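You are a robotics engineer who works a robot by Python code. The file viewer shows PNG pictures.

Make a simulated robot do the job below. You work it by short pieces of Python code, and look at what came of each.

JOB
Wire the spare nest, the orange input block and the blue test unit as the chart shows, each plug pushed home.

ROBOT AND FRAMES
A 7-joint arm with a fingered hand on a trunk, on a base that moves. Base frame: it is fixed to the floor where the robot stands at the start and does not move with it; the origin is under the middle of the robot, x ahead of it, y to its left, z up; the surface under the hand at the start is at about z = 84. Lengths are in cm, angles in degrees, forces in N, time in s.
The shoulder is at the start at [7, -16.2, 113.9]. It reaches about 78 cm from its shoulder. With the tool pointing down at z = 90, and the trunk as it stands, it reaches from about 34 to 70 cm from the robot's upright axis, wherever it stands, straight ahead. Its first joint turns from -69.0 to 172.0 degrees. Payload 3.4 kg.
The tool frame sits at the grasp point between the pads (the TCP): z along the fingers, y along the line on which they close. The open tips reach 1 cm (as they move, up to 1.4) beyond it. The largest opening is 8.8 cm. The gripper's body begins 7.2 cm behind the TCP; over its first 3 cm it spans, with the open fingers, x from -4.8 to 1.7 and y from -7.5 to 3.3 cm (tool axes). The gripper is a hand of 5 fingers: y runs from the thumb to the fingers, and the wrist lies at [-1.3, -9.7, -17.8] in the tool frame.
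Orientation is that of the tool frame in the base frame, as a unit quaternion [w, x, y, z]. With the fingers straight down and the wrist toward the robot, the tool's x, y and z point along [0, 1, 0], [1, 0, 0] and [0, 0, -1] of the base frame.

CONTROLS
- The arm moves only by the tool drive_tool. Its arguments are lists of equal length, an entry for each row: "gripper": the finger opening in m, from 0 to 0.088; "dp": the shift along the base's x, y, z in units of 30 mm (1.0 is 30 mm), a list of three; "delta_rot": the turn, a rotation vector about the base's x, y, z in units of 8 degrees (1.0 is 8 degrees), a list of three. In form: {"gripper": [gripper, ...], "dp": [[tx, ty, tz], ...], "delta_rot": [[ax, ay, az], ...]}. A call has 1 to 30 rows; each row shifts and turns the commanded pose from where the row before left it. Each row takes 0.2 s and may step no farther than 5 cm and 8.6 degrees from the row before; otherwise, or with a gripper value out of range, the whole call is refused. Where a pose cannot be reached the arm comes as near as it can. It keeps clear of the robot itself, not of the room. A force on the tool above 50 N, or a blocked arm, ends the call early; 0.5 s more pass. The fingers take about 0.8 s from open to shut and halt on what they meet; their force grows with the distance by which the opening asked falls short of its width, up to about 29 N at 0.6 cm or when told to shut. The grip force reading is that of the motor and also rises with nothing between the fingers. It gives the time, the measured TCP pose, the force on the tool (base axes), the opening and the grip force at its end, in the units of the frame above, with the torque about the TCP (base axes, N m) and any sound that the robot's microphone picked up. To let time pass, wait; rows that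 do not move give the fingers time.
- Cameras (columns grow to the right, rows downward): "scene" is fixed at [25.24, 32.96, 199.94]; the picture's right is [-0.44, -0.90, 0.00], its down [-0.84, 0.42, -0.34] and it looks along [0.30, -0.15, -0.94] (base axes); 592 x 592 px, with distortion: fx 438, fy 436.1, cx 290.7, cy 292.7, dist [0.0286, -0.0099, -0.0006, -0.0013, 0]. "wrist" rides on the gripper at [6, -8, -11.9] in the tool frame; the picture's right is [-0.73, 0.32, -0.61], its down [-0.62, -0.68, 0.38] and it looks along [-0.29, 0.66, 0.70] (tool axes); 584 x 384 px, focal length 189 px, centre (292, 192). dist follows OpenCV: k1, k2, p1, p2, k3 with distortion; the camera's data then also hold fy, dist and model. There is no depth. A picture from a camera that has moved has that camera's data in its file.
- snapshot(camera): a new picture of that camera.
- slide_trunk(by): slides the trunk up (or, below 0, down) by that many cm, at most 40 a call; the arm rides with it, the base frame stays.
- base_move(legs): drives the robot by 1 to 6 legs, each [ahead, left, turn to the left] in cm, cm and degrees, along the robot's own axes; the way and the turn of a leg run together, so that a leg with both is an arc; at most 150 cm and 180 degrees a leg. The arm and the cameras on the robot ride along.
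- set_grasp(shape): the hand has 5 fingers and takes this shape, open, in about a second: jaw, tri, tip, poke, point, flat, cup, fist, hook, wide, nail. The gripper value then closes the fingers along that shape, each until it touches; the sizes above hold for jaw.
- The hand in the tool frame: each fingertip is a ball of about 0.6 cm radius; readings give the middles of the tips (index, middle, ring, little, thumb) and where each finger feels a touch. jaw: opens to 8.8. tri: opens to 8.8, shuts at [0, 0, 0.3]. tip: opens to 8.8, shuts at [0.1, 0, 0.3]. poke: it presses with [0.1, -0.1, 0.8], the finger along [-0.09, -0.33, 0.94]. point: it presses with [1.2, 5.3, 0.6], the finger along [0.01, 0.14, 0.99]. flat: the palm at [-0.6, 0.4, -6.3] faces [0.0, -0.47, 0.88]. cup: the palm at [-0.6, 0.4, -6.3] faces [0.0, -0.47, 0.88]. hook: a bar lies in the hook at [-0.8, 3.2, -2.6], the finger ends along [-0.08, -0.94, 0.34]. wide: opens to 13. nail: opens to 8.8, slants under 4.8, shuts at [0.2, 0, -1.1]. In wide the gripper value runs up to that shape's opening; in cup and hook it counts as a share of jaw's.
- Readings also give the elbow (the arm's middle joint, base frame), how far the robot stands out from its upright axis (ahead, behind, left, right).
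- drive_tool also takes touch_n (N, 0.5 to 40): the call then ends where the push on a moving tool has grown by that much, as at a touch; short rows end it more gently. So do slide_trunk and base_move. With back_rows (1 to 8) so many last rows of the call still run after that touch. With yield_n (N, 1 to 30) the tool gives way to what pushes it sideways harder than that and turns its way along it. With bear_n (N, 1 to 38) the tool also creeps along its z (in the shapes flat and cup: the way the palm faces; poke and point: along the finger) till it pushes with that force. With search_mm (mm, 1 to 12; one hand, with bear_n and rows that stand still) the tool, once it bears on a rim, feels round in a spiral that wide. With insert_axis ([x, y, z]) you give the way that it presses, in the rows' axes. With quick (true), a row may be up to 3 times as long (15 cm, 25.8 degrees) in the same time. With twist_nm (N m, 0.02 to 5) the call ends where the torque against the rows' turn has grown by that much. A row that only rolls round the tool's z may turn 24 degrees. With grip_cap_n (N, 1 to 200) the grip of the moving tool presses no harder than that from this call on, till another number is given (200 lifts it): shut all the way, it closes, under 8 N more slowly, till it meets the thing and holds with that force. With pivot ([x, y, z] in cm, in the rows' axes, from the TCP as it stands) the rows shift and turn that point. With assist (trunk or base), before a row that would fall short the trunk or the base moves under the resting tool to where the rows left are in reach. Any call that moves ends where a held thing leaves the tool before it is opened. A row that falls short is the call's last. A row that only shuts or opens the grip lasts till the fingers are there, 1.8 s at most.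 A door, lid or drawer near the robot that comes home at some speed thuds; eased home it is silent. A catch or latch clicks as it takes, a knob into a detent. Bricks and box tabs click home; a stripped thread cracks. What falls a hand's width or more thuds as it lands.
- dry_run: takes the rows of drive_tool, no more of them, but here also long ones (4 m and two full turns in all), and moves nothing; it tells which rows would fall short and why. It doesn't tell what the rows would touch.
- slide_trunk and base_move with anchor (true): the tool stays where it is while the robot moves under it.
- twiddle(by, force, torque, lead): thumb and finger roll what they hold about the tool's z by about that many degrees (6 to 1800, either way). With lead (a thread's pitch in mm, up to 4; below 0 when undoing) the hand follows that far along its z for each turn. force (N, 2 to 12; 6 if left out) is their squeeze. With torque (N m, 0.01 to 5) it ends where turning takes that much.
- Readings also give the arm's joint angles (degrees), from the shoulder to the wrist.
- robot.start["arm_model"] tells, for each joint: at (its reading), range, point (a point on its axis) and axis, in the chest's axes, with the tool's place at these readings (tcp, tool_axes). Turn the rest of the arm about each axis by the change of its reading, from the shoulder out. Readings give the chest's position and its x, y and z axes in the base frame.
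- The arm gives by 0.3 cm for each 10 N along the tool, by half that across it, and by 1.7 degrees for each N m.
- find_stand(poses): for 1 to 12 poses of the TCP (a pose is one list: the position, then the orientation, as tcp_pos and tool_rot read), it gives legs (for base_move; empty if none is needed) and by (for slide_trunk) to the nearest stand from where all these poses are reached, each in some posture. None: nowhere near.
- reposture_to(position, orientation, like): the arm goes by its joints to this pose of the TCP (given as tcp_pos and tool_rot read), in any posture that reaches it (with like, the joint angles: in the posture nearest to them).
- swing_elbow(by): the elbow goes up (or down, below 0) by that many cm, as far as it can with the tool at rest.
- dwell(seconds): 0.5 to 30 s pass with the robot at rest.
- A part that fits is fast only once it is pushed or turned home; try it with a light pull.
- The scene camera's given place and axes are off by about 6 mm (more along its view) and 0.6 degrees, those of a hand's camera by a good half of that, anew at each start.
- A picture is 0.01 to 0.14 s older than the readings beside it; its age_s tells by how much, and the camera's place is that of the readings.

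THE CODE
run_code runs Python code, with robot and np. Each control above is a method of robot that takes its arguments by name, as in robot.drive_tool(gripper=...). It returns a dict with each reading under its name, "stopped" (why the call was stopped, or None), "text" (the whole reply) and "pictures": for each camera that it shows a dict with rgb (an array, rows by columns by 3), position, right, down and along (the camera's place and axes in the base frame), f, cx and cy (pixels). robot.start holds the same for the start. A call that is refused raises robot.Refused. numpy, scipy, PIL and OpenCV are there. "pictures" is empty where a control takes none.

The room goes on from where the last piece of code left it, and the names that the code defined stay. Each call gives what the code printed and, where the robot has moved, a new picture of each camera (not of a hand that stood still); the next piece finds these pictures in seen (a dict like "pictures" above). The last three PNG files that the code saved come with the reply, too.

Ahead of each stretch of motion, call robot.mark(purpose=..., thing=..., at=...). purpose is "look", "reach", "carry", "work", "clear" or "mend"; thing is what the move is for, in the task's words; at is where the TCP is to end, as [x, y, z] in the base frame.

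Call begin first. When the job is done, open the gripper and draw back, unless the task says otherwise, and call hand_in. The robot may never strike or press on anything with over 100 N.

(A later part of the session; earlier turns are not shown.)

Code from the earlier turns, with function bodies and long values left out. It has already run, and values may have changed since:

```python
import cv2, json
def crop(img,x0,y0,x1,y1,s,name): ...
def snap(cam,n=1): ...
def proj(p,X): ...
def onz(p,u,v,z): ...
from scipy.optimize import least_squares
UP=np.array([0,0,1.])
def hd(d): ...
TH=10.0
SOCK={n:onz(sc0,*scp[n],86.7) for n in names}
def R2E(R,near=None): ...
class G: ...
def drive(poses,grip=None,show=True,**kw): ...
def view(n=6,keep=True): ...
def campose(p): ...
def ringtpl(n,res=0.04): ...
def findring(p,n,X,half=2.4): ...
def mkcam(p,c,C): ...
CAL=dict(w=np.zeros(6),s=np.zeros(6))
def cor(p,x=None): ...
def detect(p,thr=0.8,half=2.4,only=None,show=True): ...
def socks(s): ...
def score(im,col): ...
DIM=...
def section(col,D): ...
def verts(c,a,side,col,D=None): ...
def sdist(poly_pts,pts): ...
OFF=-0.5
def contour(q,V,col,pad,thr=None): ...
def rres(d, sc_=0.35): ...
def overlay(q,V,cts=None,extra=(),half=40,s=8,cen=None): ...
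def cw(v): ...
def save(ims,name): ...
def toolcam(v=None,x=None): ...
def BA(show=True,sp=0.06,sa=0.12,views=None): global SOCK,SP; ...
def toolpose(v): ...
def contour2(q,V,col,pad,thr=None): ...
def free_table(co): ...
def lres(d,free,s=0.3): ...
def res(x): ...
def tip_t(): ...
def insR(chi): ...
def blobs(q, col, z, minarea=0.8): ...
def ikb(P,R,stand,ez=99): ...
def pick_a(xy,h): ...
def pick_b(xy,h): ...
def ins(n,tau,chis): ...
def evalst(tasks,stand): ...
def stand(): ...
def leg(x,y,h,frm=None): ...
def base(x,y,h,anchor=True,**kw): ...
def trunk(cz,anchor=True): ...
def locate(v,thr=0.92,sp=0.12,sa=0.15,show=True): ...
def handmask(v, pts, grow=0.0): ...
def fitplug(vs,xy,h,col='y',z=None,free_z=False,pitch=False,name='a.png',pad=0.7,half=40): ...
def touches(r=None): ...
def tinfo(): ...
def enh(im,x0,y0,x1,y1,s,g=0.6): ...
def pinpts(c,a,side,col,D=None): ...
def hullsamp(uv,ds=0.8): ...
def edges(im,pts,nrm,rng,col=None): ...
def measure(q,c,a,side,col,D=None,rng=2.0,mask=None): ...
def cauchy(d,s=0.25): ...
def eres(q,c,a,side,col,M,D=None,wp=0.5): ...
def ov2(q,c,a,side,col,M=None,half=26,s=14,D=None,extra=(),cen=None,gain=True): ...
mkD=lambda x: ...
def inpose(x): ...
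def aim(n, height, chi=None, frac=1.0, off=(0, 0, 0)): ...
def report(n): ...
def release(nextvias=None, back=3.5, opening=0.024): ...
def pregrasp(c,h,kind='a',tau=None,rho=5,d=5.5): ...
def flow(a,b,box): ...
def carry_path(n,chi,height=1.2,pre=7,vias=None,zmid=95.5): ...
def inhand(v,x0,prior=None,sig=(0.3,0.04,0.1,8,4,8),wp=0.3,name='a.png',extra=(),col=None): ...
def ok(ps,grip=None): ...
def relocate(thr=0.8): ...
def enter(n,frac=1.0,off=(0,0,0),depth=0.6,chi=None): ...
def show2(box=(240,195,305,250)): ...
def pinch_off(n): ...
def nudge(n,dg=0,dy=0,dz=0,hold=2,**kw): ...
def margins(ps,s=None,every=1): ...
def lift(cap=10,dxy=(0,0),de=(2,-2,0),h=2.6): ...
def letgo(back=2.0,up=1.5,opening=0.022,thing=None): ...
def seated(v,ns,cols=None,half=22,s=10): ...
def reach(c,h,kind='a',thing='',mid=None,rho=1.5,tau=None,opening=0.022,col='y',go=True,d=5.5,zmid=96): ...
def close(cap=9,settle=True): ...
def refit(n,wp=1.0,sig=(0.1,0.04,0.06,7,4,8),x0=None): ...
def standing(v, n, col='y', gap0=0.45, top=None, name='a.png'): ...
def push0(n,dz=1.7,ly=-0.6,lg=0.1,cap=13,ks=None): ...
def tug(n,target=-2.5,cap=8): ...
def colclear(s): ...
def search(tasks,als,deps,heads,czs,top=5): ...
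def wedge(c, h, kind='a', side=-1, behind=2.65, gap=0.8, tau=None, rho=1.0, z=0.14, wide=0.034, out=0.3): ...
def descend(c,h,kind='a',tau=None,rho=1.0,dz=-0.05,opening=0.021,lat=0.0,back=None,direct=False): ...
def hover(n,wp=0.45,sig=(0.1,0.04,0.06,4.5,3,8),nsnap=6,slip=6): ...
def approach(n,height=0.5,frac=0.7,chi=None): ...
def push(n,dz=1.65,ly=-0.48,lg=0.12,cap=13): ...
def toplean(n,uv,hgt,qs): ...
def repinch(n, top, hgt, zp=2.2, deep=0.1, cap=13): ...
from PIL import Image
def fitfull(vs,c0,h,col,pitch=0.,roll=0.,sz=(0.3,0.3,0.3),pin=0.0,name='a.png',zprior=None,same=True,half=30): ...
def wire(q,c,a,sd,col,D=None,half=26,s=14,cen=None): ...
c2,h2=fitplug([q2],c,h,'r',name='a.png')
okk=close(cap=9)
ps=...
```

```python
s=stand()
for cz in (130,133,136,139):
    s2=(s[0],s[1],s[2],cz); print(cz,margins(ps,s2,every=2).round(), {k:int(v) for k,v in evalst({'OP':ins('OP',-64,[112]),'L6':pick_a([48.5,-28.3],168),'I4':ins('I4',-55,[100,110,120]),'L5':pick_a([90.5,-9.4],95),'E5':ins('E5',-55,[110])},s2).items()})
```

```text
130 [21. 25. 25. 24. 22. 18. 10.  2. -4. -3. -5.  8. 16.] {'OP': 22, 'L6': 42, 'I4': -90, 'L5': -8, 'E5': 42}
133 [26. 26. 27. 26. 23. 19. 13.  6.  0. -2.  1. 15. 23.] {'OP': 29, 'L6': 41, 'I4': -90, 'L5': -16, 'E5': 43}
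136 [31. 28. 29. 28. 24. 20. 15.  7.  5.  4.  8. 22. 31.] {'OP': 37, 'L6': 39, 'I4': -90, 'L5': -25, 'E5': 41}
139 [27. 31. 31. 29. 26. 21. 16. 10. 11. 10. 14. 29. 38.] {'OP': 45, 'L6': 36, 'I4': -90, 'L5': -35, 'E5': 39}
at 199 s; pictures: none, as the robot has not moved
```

```python
r=trunk(137,anchor=False); tinfo()
ps=carry_path('OP',112,height=1.6,pre=5,vias=lambda P0,e0,Ph,ei:[(np.array([79,-21,99.5]),e0+(ei-e0)*0.25),(np.array([68,-25,100.5]),e0+(ei-e0)*0.57),(np.array([55,-20.5,99.5]),e0+(ei-e0)*0.87)])
print(ps[-1][0],R2E(ps[-1][1]),margins(ps,every=2).round())
if r['finger_force']>2 and r['opening']>0.8 and ok(ps,0.0):
    r=drive(ps,0.0); tinfo()
    if r['finger_force']>2 and r['opening']>0.8: hover('OP')
```

```text
t 201.2 P [ 86.02 -13.23  98.08] e [-38.81  33.26   0.85] dP [0. 0. 0.] F [0.2, -0.6, 0.4] open 1.47 4.7 q [ 56  24 -83  73  12 -67 139] elb 121 cz 136.92 | touch: [[0.14, 0.98, 0.29], -, -, -, [-0.03, -0.89, 0.16]]
None
 idx [0.08 1.26 0.26] touch [0.14 0.98 0.29] rel [ 0.06 -0.28  0.03] down -0.01; thumb [ 0.04 -1.35  0.18] touch [-0.03 -0.89  0.16] rel [-0.07  0.46 -0.02] down 0.03; []
[ 50.05 -15.24  91.82] [112.   -62.4   -2.59] [19. 25. 26. 27. 25. 21. 17. 12. 10.  8.  8. 17. 31.]
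26 rows: every row is in reach
t 207.9 P [ 49.98 -15.37  91.83] e [111.89 -62.56  -2.52] dP [-0.07 -0.13  0.01] F [-0.2, -0.2, -0.8] open 1.37 4.4 q [  29   38 -114  111  -67  -56   36] elb 114 cz 137.14 | touch: [[0.06, 0.86, 0.28], -, -, -, [0.0, -0.96, 0.34]] / joints allow a turn about the tool's z of: [120.0, -90.0]
 idx [-0.03  1.35  0.32] touch [0.06 0.86 0.28] rel [ 0.09 -0.49 -0.04] down 0.08; thumb [ 0.11 -1.35  0.18] touch [ 0.   -0.96  0.34] rel [-0.11  0.39  0.16] down -0.04; []
located by 2 rms 0.01 dx [-0.02  0.05 -0.13 -0.02 -0.    0.01] true-cmd [-0.06 -0.22  0.07] [-0.01 -0.09 -0.17] true-read [ 0.01 -0.09  0.06]
in hand [ 0.31 -0.03 -0.19 20.33  1.2  13.44] sd [1.99 1.28] cost 0.39 n 63 tip [2.83 0.07 1.08]
in hand [ 0.42 -0.04 -0.19 23.7   3.38 14.29] sd [2.24 1.4 ] cost 0.43 n 69 tip [2.87 0.18 1.28]
in hand [ 0.41 -0.04 -0.16 25.2   4.31 20.21] sd [2.22 1.39] cost 0.39 n 67 tip [2.81 0.22 1.38]
tip-socket [-0.29  0.11  1.56] lean [-4.77  5.68] camera z 91.7
at 208 s; pictures: scene, wrist, a.png
```

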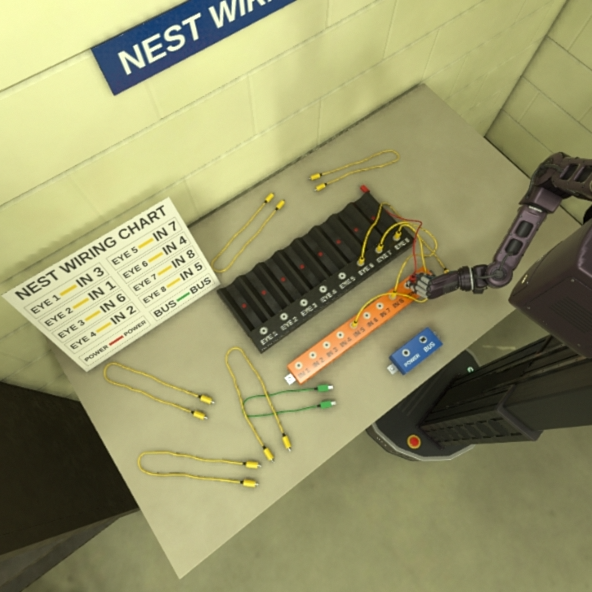

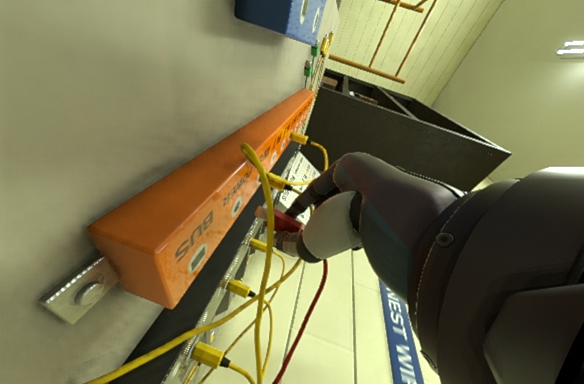

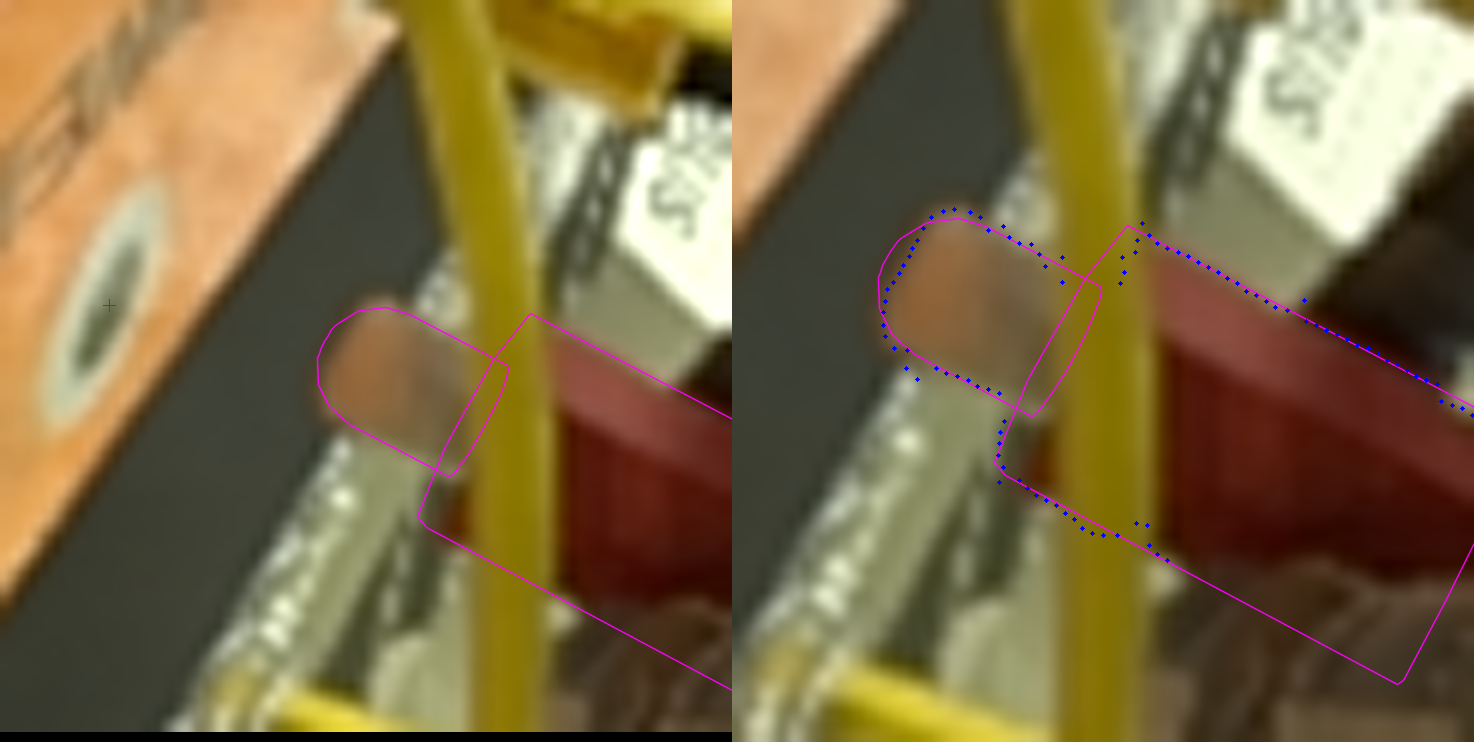

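```python
approach('OP',0.55,0.85)
sc=snap('scene',6); qs=cor(sc); u=proj(qs,SOCK['OP']+[0,0,4.5]); crop(sc['rgb'],int(u[0])-18,int(u[1])-18,int(u[0])+18,int(u[1])+18,20,'b.png'); print(u)
```

```text
camera [ 40.75 -27.5   91.09] [111.99 -64.36   3.42]
t 209.3 P [ 50.1  -15.1   90.96] e [111.85 -64.46   3.87] dP [-0.01 -0.01  0.12] F [0.5, 0.0, -0.2] open 1.37 4.3 q [  29   36 -114  109  -63  -58   28] elb 113 cz 137.14 | touch: [[0.07, 0.94, 0.32], -, -, -, [0.03, -0.87, 0.35]] / joints allow a turn about the tool's z of: [110.0, -60.0]
 idx [-0.03  1.35  0.32] touch [0.07 0.94 0.32] rel [ 0.1  -0.41  0.  ] down 0.06; thumb [ 0.11 -1.35  0.18] touch [ 0.03 -0.87  0.35] rel [-0.08  0.48  0.17] down 0.03; []
located by 0 rms 0.00 dx [0. 0. 0. 0. 0. 0.] true-cmd [-0.23 -0.11  0.09] [-0.04  0.03  0.27] true-read [-0.22 -0.1  -0.04]
in hand [ 0.38 -0.04 -0.16 20.13  3.15 10.77] sd [1.68 1.16] cost 0.41 n 64 tip [2.88 0.16 1.12]
in hand [ 0.38 -0.04 -0.16 20.14  3.2  10.63] sd [1.67 1.16] cost 0.42 n 64 tip [2.88 0.17 1.12]
in hand [ 0.39 -0.06 -0.14 20.47  3.62 17.79] sd [1.53 1.01] cost 0.42 n 66 tip [2.87 0.17 1.16]
tip-socket [-0.39 -0.07  0.62] lean [-4.93 -2.54] camera z 91.2
[411.91 279.5 ]
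at 212 s; pictures: scene, wrist, a.png, b.png
```

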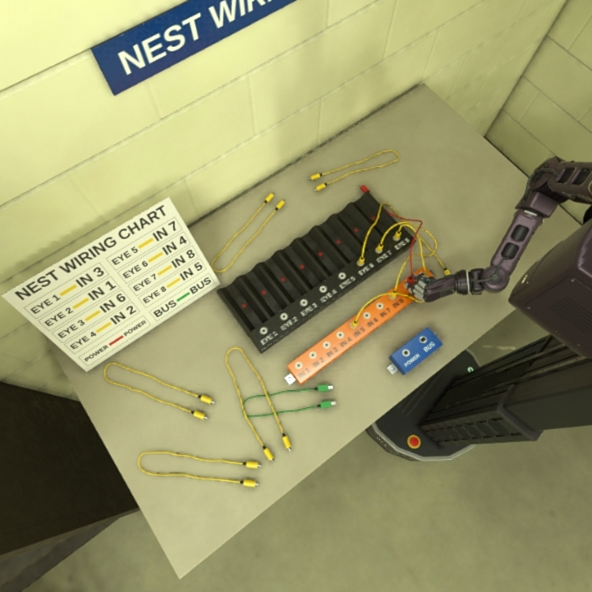

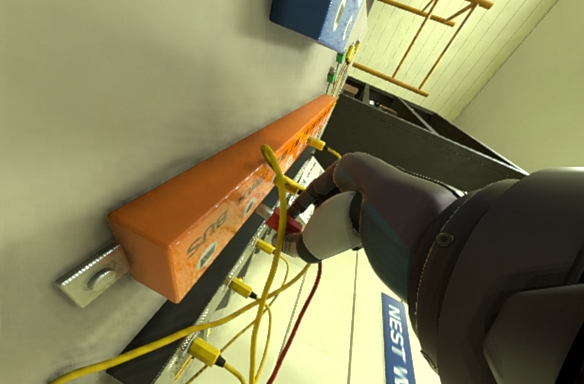

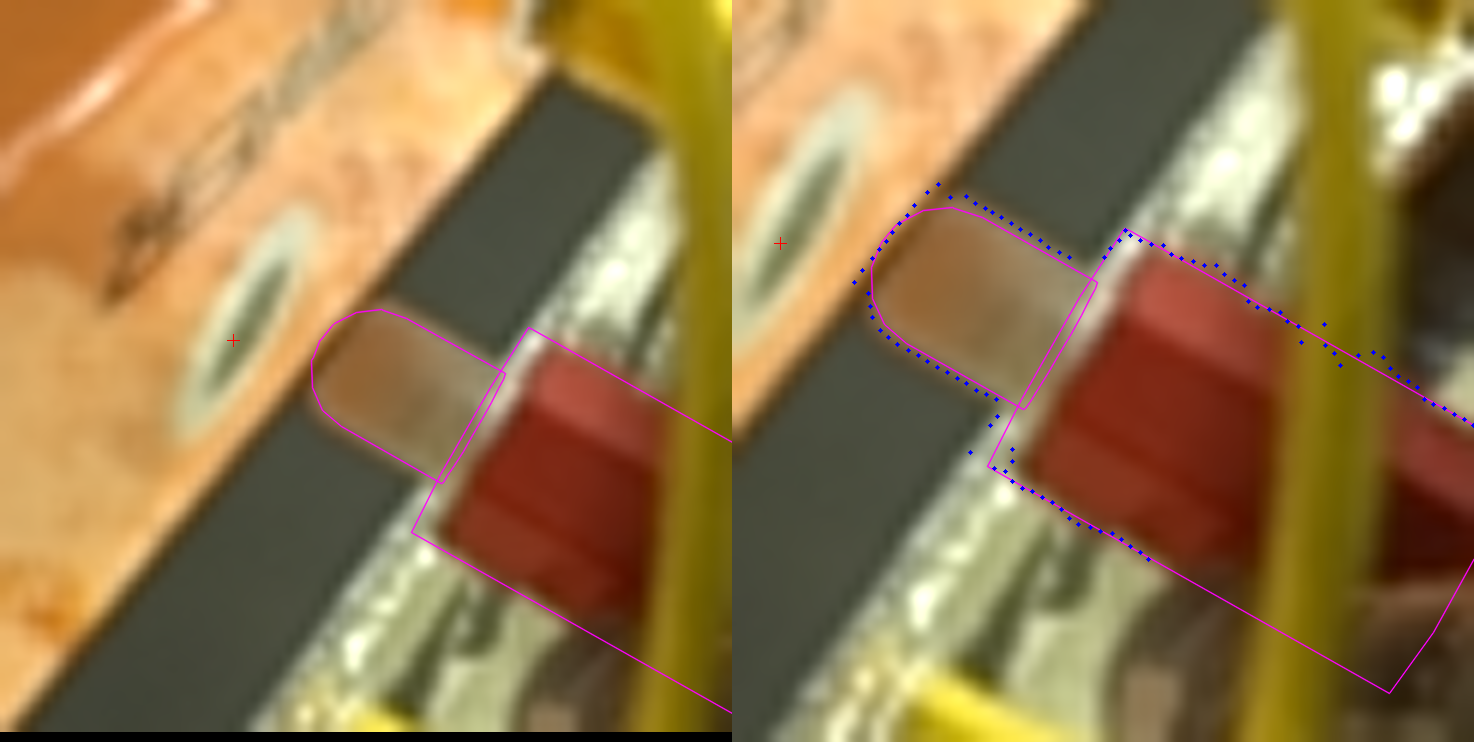

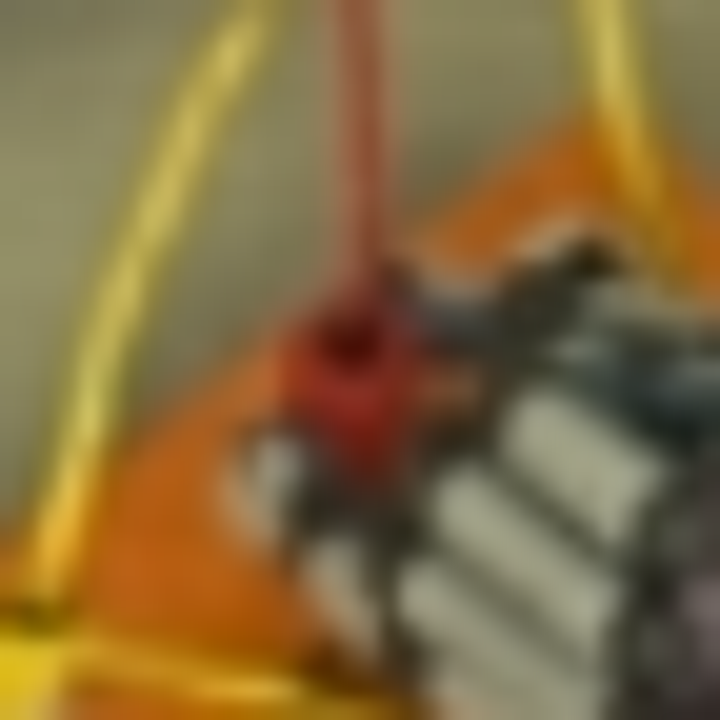

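```python
def ringview(v,ns,half=14,s=16):
    q=cw(v); ims=[]
    for n in ns:
        u0=np.round(proj(q,SOCK[n])).astype(int); im=np.clip(q['rgb'],0,255).astype(np.uint8); im=np.pad(im,((half,half),(half,half),(0,0)))[u0[1]:u0[1]+2*half,u0[0]:u0[0]+2*half]
        im=cv2.resize(im,None,fx=s,fy=s,interpolation=cv2.INTER_CUBIC).copy(); t=np.linspace(0,2*np.pi,40)
        for rr in (0.5,0.92):
            cv2.polylines(im,[np.round((proj(q,SOCK[n]+rr*np.c_[np.cos(t),np.sin(t),0*t])-u0+half)*s).astype(np.int32)],True,(255,0,255),1)
        ims.append(im); print(n,'u0',u0-half,proj(q,SOCK[n]))
    return ims
save(ringview(G.w,['OP','OB'],half=20,s=14),'a.png')
save(seated(G.w,['I8','I5','E8','E7'],half=16,s=11),'b.png')
top=G.Pt+G.Rt@(G.c-G.a*(DIM['r']['L']/2+0.45)); print(top,onz(qs,410.6,278.0,top[2]))
```

```text
OP u0 [228 188] [248.45 208.39]
OB u0 [186 237] [206.03 257.16]
[ 50.05 -15.13  92.21] [ 50.48 -14.95  92.21]
at 212 s; pictures: a.png, b.png
```

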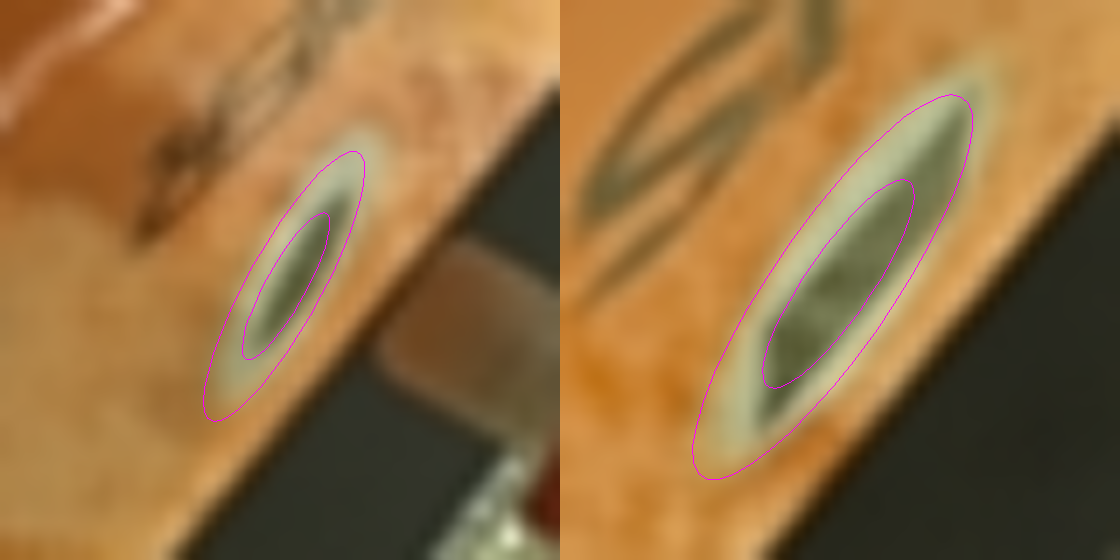

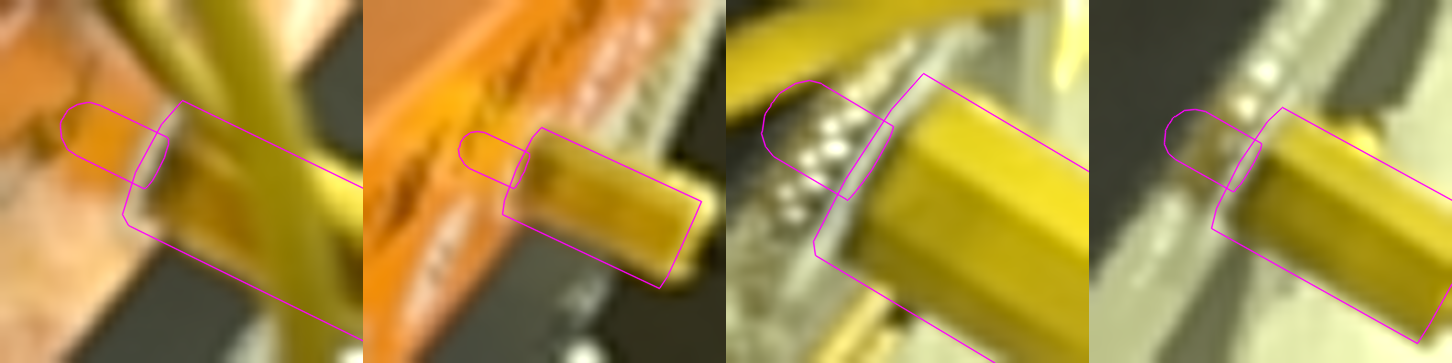

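```python
def manual_locate(v,obs,sp=0.12,sa=0.15):
    ns=list(obs); X=np.array([SOCK[n] for n in ns]); U=np.array([obs[n] for n in ns])
    f=lambda d: np.r_[(proj(cor(v,CAL['w']+d),X)-U).ravel()/0.2,d[:3]/sp,d[3:]/sa]
    o=least_squares(f,np.zeros(6)); v['dx']=o.x; G.Pt,G.Rt=toolpose(v); print('dx',o.x,'true-cmd',G.Pt-G.P,'true-read',G.Pt-v['P'])
manual_locate(G.w,{'OP':(228+300/14,188+264/14),'OB':(186+291/14,237+266/14)})
def sceneov(qs,n,half=14,s=26):
    c=G.Pt+G.Rt@G.c; a=G.Rt@G.a; sd=G.Rt@G.side; im=wire(qs,c,a,sd,G.col,half=half,s=s); u0=np.round(proj(qs,c)).astype(int)
    T=lambda X:np.round((proj(qs,X)-u0+half)*s).astype(np.int32); f=np.array(G.r['fingertips'])
    for i in(0,4):
        X=G.Pt+G.Rt@f[i]; cv2.circle(im,tuple(T(X)),int(0.55*qs['f']/np.linalg.norm(X-qs['position'])*s),(255,255,255),1)
    cv2.drawMarker(im,tuple(T(SOCK[n])),(255,0,0),cv2.MARKER_CROSS,14,1); return im
save([sceneov(qs,'OP')],'a.png'); report('OP'); print(SOCK['OP'])
```

```text
dx [-0.1   0.11  0.14 -0.08 -0.03  0.01] true-cmd [-0.03 -0.07  0.03] true-read [-0.01 -0.06 -0.09]
tip-socket [-0.19 -0.03  0.57] lean [-4.93 -2.53] camera z 91.2
[ 50.07 -15.25  87.22]
at 212 s; pictures: a.png
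```

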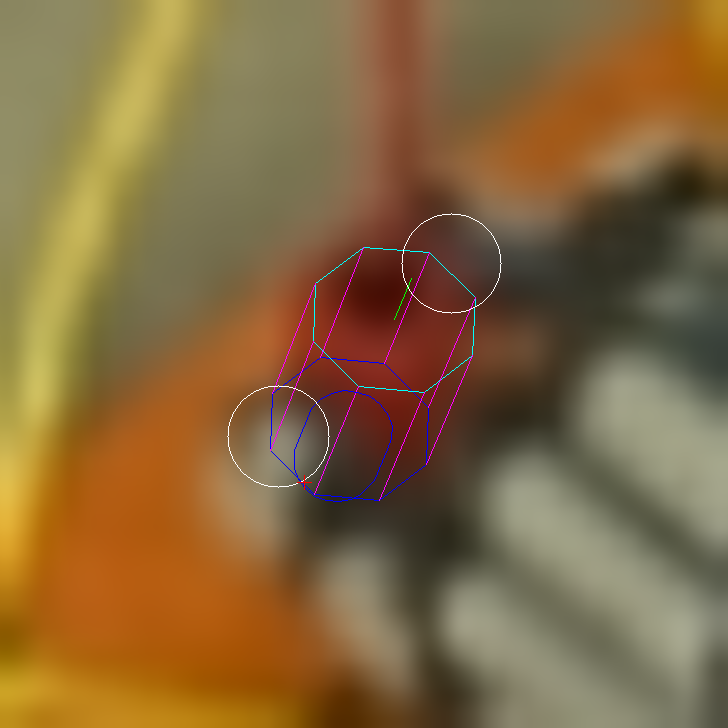

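```python
print('E6 check',[ (hh,proj(qs,SOCK['E6']+[0,0,hh]).round(2)) for hh in(2.75,3.0,3.3)],'seen (362.08,258.96)')
def darkspot(qs,u,rad=2.2):
    im=np.asarray(qs['rgb'],np.float32); s=8; u0=np.round(u).astype(int); p=cv2.resize(im[u0[1]-6:u0[1]+6,u0[0]-6:u0[0]+6],None,fx=s,fy=s,interpolation=cv2.INTER_CUBIC).max(-1)
    yy,xx=np.mgrid[:12*s,:12*s]; U=np.stack([(xx+.5)/s+u0[0]-6,(yy+.5)/s+u0[1]-6],-1); p=cv2.GaussianBlur(p,(0,0),3)
    mn=(p==cv2.erode(p,np.ones((9,9))))&(np.linalg.norm(U-u,axis=-1)<rad)
    if not mn.any(): return None
    c=U[mn]; return c[np.linalg.norm(c-u,axis=1).argmin()]
for n in('E6','E7','E8','I8','I5'):
    u=proj(qs,SOCK[n]+[0,0,3.1]); d=darkspot(qs,u); print(n,u,None if d is None else d-u)
top=G.Pt+G.Rt@(G.c-G.a*(DIM['r']['L']/2+0.35)); u=proj(qs,top); print(u,darkspot(qs,u)-u)
```

```text
E6 check [(2.75, array([362.16, 258.85])), (3.0, array([362.3 , 258.48])), (3.3, array([362.47, 258.02]))] seen (362.08,258.96)
E6 [362.35 258.32] [-0.42 -0.01]
E7 [380.92 245.35] [ 0.15 -0.29]
E8 [399.1  232.64] [-0.16 -0.33]
I8 [395.18 292.7 ] [-0.75 -0.89]
I5 [355.28 321.96] [0.04 0.36]
[411.37 278.72] [-0.55 -0.53]
at 212 s; pictures: none, as the robot has not moved
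```

```python
pr=G.x.copy(); pr[3]=18.5
G.x,G.c,G.a,G.side,im=inhand(G.w,pr,prior=pr,sig=(0.1,0.04,0.06,0.4,3,8),wp=0.45,name=None)
r=enter('OP',frac=1.0,depth=0.8); show2((235,185,305,250))
```

```text
in hand [ 0.4  -0.05 -0.16 18.5   3.08  8.88] sd [0.39 0.51] cost 0.38 n 65 tip [2.93 0.16 1.04]
tip-socket [-0.27 -0.07  0.56] lean [-6.41 -3.19] camera z 91.2
t 215.5 P [ 50.06 -15.39  89.92] e [111.49 -71.67   3.18] dP [0. 0. 0.] F [0.9, 0.4, 1.0] open 1.36 5.7 q [  26   34 -115  102  -73  -62   32] elb 112 cz 137.18 | touch: [[0.01, 0.93, 0.29], -, -, -, [-0.1, -0.84, 0.26]] / joints allow a turn about the tool's z of: [90.0, -60.0] / stopped in row 13: the force on the tool changed by as much as was asked; the commanded pose now lies on the row's line, as far along as the tool got
STOPPED: stopped in row 13: the force on the tool changed by as much as was asked; the commanded pose now lies on the row's line, as far along as the tool got
 idx [0.02 1.23 0.31] touch [0.01 0.93 0.29] rel [-0.01 -0.3  -0.02] down -0.03; thumb [-0.11 -1.3   0.3 ] touch [-0.1  -0.84  0.26] rel [ 0.01  0.46 -0.04] down 0.02; []
tip at [ 0.05 -0.19 -0.5 ]
at 215 s; pictures: scene, wrist, b.png
```

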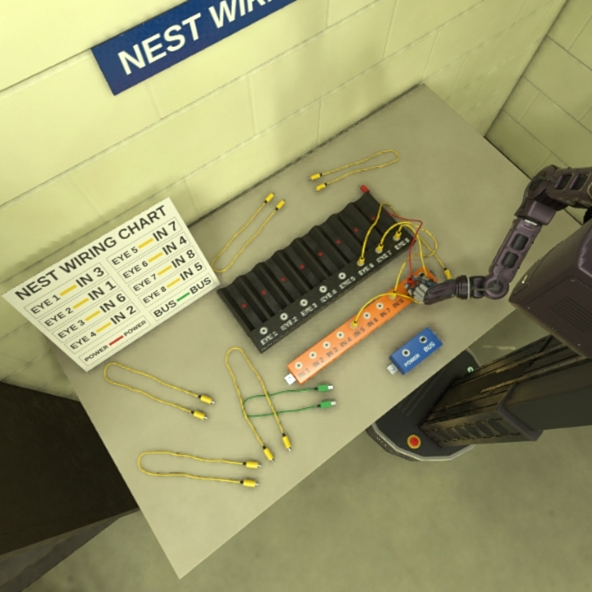

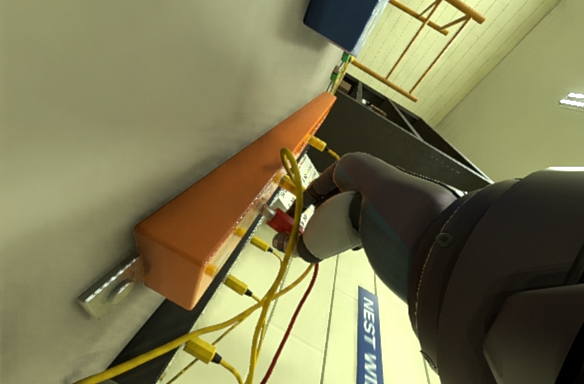

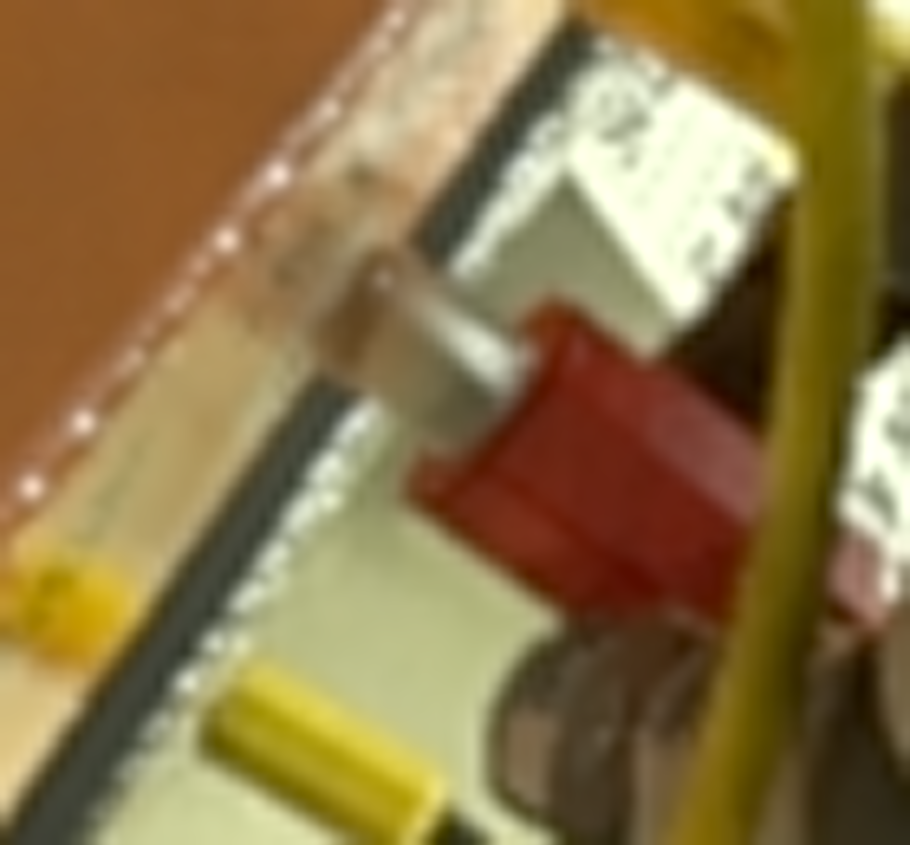

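```python
w=view(8,keep=False); G.w=w; locate(w,thr=0.99)
qt=toolcam(w); ims=[]
for p in (18,10,2,-6):
    pr=np.array([0.4,-0.05,-0.16,p,3,9.]); x,c,a,sd,im=inhand(w,pr,prior=pr,sig=(0.25,0.05,0.15,0.5,6,15),wp=0.3,name=None)
    t=G.Pt+G.Rt@(c+a*(1.35+1.24)); print('   tip',t-SOCK['OP'],'lean',np.degrees((G.Rt@a)[:2]))
    im=wire(qt,c,a,sd,'r',half=22,s=13,cen=np.array([272,216.])); u=(proj(cw(w),SOCK['OP'])-[272,216]+22)*13; cv2.drawMarker(im,(int(u[0]),int(u[1])),(0,255,0),cv2.MARKER_CROSS,14,1); ims.append(im)
Image.fromarray(np.vstack([np.hstack(ims[:2]),np.hstack(ims[2:])])).save('a.png')
sc=snap('scene',6); qs=cor(sc); save([sceneov(qs,'OP')],'b.png')
```

```text
located by 0 rms 0.00 dx [0. 0. 0. 0. 0. 0.] true-cmd [-0.24  0.07  0.09] [ 0.06  0.16 -0.08] true-read [-0.24  0.07  0.09]
in hand [ 0.23 -0.04 -0.22 18.03  9.98 21.14] sd [0.49 0.59] cost 0.19 n 62 tip [2.67 0.46 0.96]
   tip [-0.3   0.24 -0.07] lean [-2.95  6.22]
in hand [ 0.26 -0.04 -0.21  9.94  4.84 18.34] sd [0.49 0.61] cost 0.20 n 62 tip [2.79 0.21 0.59]
   tip [-0.57 -0.14 -0.05] lean [-8.55 -1.47]
in hand [ 0.27 -0.05 -0.21  2.04  0.04 16.21] sd [0.49 0.61] cost 0.18 n 61 tip [ 2.82 -0.04  0.2 ]
   tip [-0.83 -0.5   0.07] lean [-14.02  -8.69]
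in hand [ 0.32 -0.04 -0.22 -5.89 -4.88 14.25] sd [0.49 0.62] cost 0.21 n 62 tip [ 2.81 -0.29 -0.21]
   tip [-1.1  -0.86  0.22] lean [-19.11 -15.8 ]
at 215 s; pictures: a.png, b.png
```

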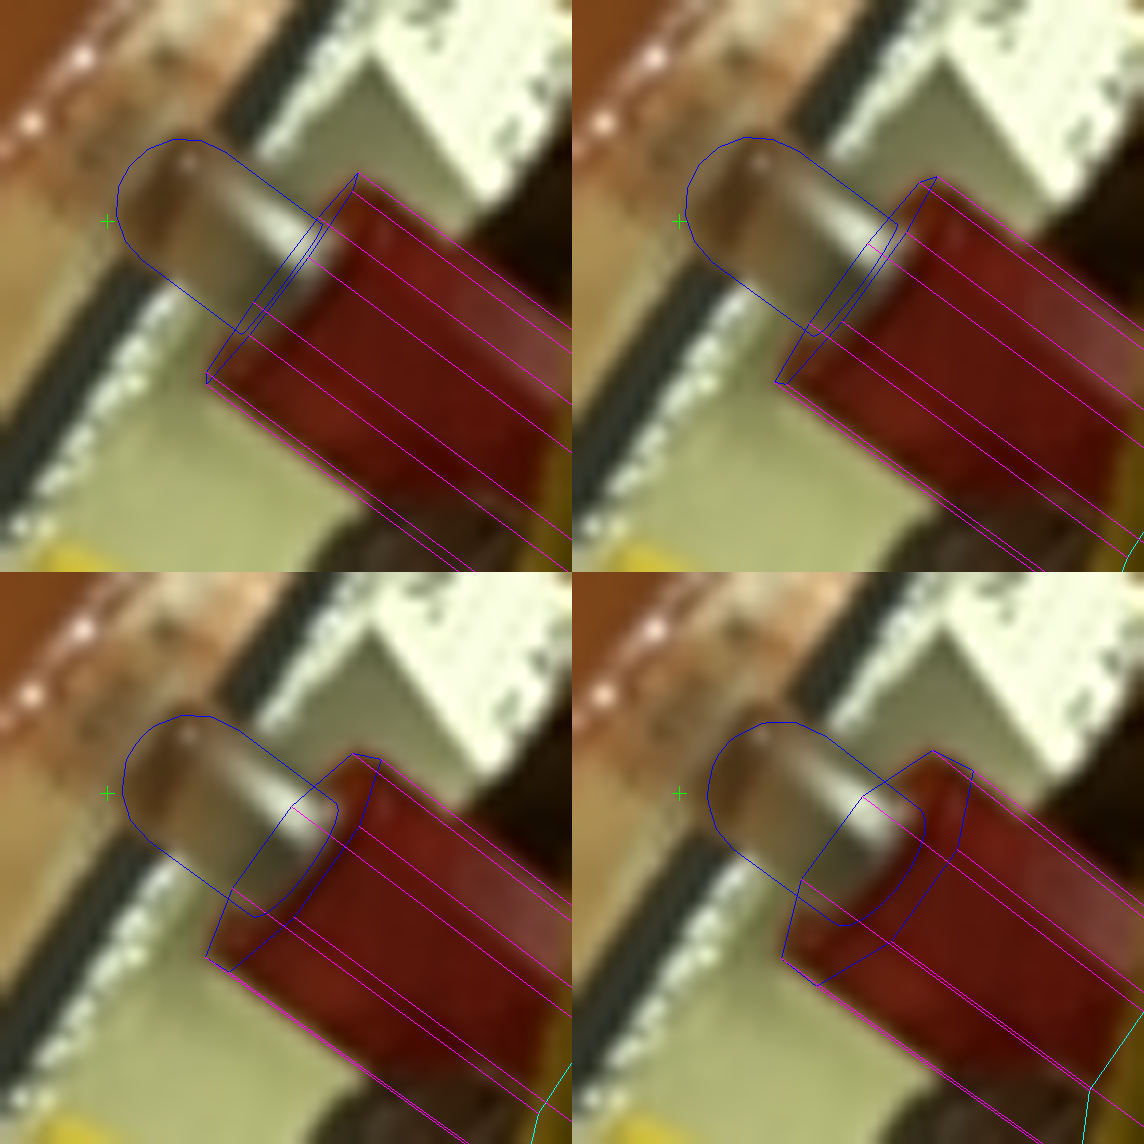

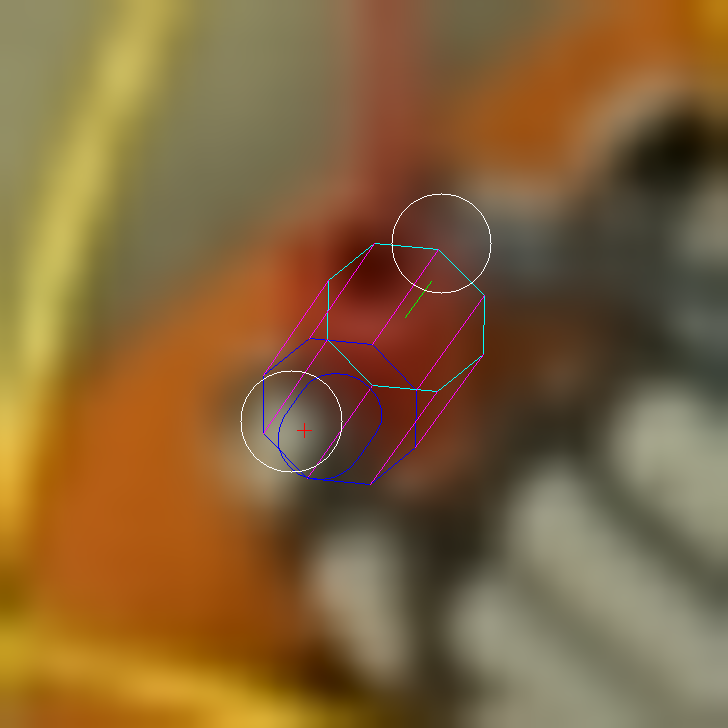

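```python
DONE=['E7','I8','E8','I5','E6']
def colof(n): return 'r' if n[1]=='P' else 'g' if n[1]=='B' else 'y'
def locate2(v,thr=0.86,sp=0.12,sa=0.15,name=None,manual=None):
    v['dx']=np.zeros(6); detect(v,thr,half=1.9,show=False); ns=[n for n in v['obs'] if n not in DONE]
    obs={n:np.array(v['obs'][n])-OFF for n in ns}; obs.update(manual or {}); ns=list(obs)
    X=np.array([SOCK[n] for n in ns]).reshape(-1,3); U=np.array([obs[n] for n in ns]).reshape(-1,2); q=cw(v); ps=[]
    for n in DONE:
        col=colof(n); c=SOCK[n]+[0,0,0.1+DIM[col]['L']/2]; u=proj(q,c)
        if col!='g' and (c-q['position'])@q['along']>3 and np.linalg.norm(c-q['position'])<45 and 15<u[0]<569 and 15<u[1]<369 and not handmask(v,u[None],0.2)[0]: ps.append((n,col,c))
    d=np.zeros(6); Ms=[]
    for rng in(2.5,1.6,1.1):
        q=cor(v,CAL['w']+d); Ms=[]
        for n,col,c in ps:
            M=measure(q,c,-UP,hd(TH+22),col,None,rng,lambda p:handmask(v,p,0.15)); ax=proj(q,c+UP)-proj(q,c-UP); L=np.linalg.norm(ax)/2; ax/=2*L
            k=(np.abs((M[0]-(proj(q,c)+OFF))@ax)<0.95*L)&(M[1]>0.5); sd=np.sign((M[0]-(proj(q,c)+OFF))@[ax[1],-ax[0]])
            Ms.append((M[0][k],M[1][k]) if min((sd[k]>0).sum(),(sd[k]<0).sum())>=5 else None)
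        def f(d):
            q=cor(v,CAL['w']+d); o=[d[:3]/sp,d[3:]/sa]
            if ns: o.append(cauchy((proj(q,X)-U).ravel(),0.3)/0.12)
            for (n,col,c),M in zip(ps,Ms):
                if M is not None: o.append(M[1]*cauchy(sdist(proj(q,verts(c,-UP,hd(TH+22),col))+OFF,M[0]),0.5)/0.3/np.sqrt(len(M[0])))
            return np.concatenate(o)
        d=least_squares(f,d).x
    v['dx']=d; G.Pt,G.Rt=toolpose(v); print('located by',ns,[p[0] for p,M in zip(ps,Ms) if M is not None],'dx',d,'true-cmd',G.Pt-G.P,'true-read',G.Pt-v['P'])
    if name: save(seated(v,[p[0] for p in ps][:5],half=14,s=10),name)
locate2(w,name='a.png')
# front face of the red body in the wrist picture
ims=[]
for p in (4,0,-3):
    pr=np.array([0.3,-0.03,-0.18,p,0,15.]); x,c,a,sd,im=inhand(w,pr,prior=pr,sig=(0.25,0.03,0.15,0.5,6,15),wp=0.3,name=None)
    t=G.Pt+G.Rt@(c+a*(1.35+1.24)); print('   tip',t-SOCK['OP'],'lean',np.degrees((G.Rt@a)[:2])); top=G.Pt+G.Rt@(c-a*1.7); u=proj(qs,top); print('   top',darkspot(qs,u,3)-u)
    q3=dict(qt); q3['rgb']=np.clip(np.asarray(qt['rgb'],float)*2.0,0,255); ims.append(wire(q3,c,a,sd,'r',half=14,s=17,cen=np.array([272,216.])))
save(ims,'b.png')
```

```text
located by [] ['E7', 'I8', 'E8', 'I5', 'E6'] dx [-0.01  0.01  0.06  0.   -0.   -0.  ] true-cmd [-0.19  0.12  0.09] true-read [-0.19  0.12  0.09]
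in hand [ 0.26 -0.03 -0.2   4.    1.09 16.91] sd [0.49 0.61] cost 0.16 n 62 tip [2.81 0.03 0.31]
   tip [-0.71 -0.35  0.04] lean [-12.64  -7.05]
   top [-0.14 -0.3 ]
in hand [ 0.27 -0.03 -0.2   0.06 -1.41 16.14] sd [0.49 0.63] cost 0.16 n 62 tip [ 2.81 -0.1   0.11]
   tip [-0.84 -0.53  0.1 ] lean [-15.25 -10.7 ]
   top [ 0.31 -0.28]
in hand [ 0.28 -0.03 -0.2  -2.93 -3.27 15.95] sd [0.49 0.65] cost 0.18 n 61 tip [ 2.81 -0.19 -0.04]
   tip [-0.94 -0.67  0.16] lean [-17.18 -13.4 ]
   top [ 0.64 -0.28]
at 215 s; pictures: a.png, b.png
```

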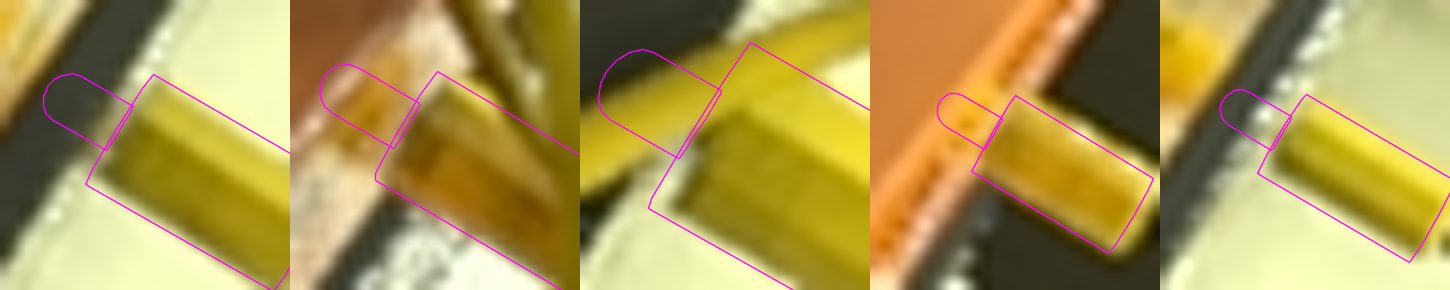

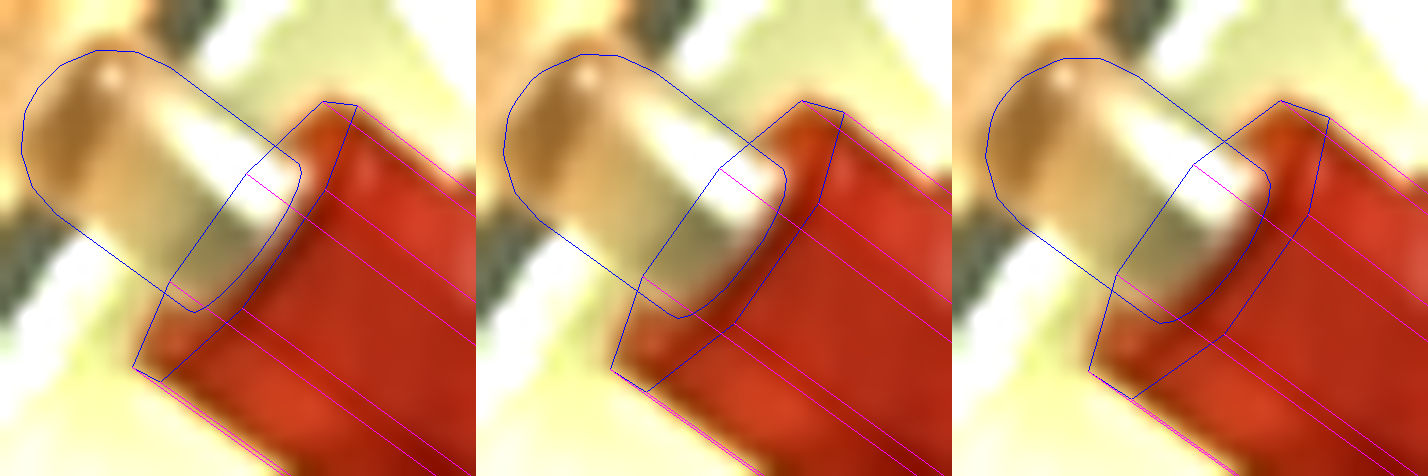

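```python
pr=np.array([0.27,-0.03,-0.2,1.5,-0.5,16.]); G.x,G.c,G.a,G.side,im=inhand(w,pr,prior=pr,sig=(0.25,0.03,0.15,0.5,6,15),wp=0.3,name=None); d=report('OP')
robot.mark(purpose='mend',thing=G.thing,at=(G.P+[0.85,0.5,-0.3]).tolist())
P1=G.P.copy(); sh=-d*[1,1,0]+0.05*hd(33)
r=drive([(P1+[0,0,0.25],G.R),(P1+0.15*sh+[0,0,0.45],G.R),(P1+0.6*sh+[0,0,0.45],G.R),(P1+sh+[0,0,0.38],G.R),(P1+sh+[0,0,0.35],G.R)],0.0); tinfo()
def look3(n,ps=(-4,0,4),thr=0.99,cen=(272,216.),gain=1.8):
    global qs
    w=view(8,keep=False); G.w=w; locate2(w,thr=thr); qt=toolcam(w); qs=cor(snap('scene',6)); ims=[]; G.cands=[]
    for dp in ps:
        pr=G.x.copy(); pr[3]+=dp; o=inhand(w,pr,prior=pr,sig=(0.25,0.03,0.12,0.5,6,15),wp=0.3,name=None); x,c,a,sd,im=o; G.cands.append(o[:4]); D=DIM[G.col]
        t=G.Pt+G.Rt@(c+a*(D['L']/2+D['pin'])); top=G.Pt+G.Rt@(c-a*(D['L']/2+0.35)); u=proj(qs,top); ds=darkspot(qs,u,3)
        print('   tip',t-SOCK[n],'lean',np.degrees((G.Rt@a)[:2]),'top',None if ds is None else ds-u)
        q3=dict(qt); q3['rgb']=np.clip(np.asarray(qt['rgb'],float)*gain,0,255); cen_=np.round(proj(qt,G.c+G.a*D['L']/2*0.9)); im=wire(q3,c,a,sd,G.col,half=20,s=12,cen=cen_)
        u=(proj(cw(w),SOCK[n])-cen_+20)*12; cv2.drawMarker(im,(int(u[0]),int(u[1])),(0,160,0),cv2.MARKER_CROSS,14,2); ims.append(im)
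    save(ims,'a.png'); save([sceneov(qs,n)],'b.png')
look3('OP')
```

```text
in hand [ 0.26 -0.03 -0.19  1.53 -0.27 16.39] sd [0.49 0.6 ] cost 0.17 n 62 tip [ 2.81 -0.04  0.19]
tip-socket [-0.79 -0.45  0.07] lean [-14.36  -9.16] camera z 88.6
t 216.7 P [ 50.91 -14.75  90.32] e [111.49 -71.67   3.18] dP [0.02 0.16 0.05] F [0.2, 0.9, 0.8] open 1.39 4.8 q [  27   34 -114  102  -72  -61   32] elb 112 cz 137.18 | touch: [[0.0, 0.84, 0.32], -, -, -, [0.03, -0.9, 0.31]] / joints allow a turn about the tool's z of: [100.0, -60.0]
 idx [0.02 1.23 0.31] touch [0.   0.84 0.32] rel [-0.02 -0.39  0.01] down -0.04; thumb [ 0.01 -1.3   0.31] touch [ 0.03 -0.9   0.31] rel [0.02 0.4  0.  ] down 0.04; []
located by [] ['E7', 'I8', 'E8', 'I5', 'E6'] dx [ 0.01 -0.02  0.05 -0.   -0.   -0.  ] true-cmd [-0.14  0.12 -0.12] true-read [-0.16 -0.04 -0.17]
in hand [ 0.26 -0.04 -0.18 -2.41 -2.05 15.27] sd [0.49 0.58] cost 0.19 n 62 tip [ 2.86 -0.13  0.01]
   tip [-0.04 -0.12  0.23] lean [-17.16 -12.09] top [ 0.75 -0.42]
in hand [ 0.25 -0.04 -0.18  1.55  0.49 15.92] sd [0.49 0.59] cost 0.18 n 61 tip [ 2.86 -0.01  0.21]
   tip [0.09 0.06 0.16] lean [-14.6   -8.42] top [ 0.29 -0.43]
in hand [ 0.24 -0.03 -0.18  5.51  3.05 17.02] sd [0.49 0.6 ] cost 0.19 n 61 tip [2.85 0.12 0.41]
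   tip [0.22 0.25 0.1 ] lean [-11.94  -4.68] top [-0.16 -0.47]
at 217 s; pictures: scene, wrist, a.png, b.png
```

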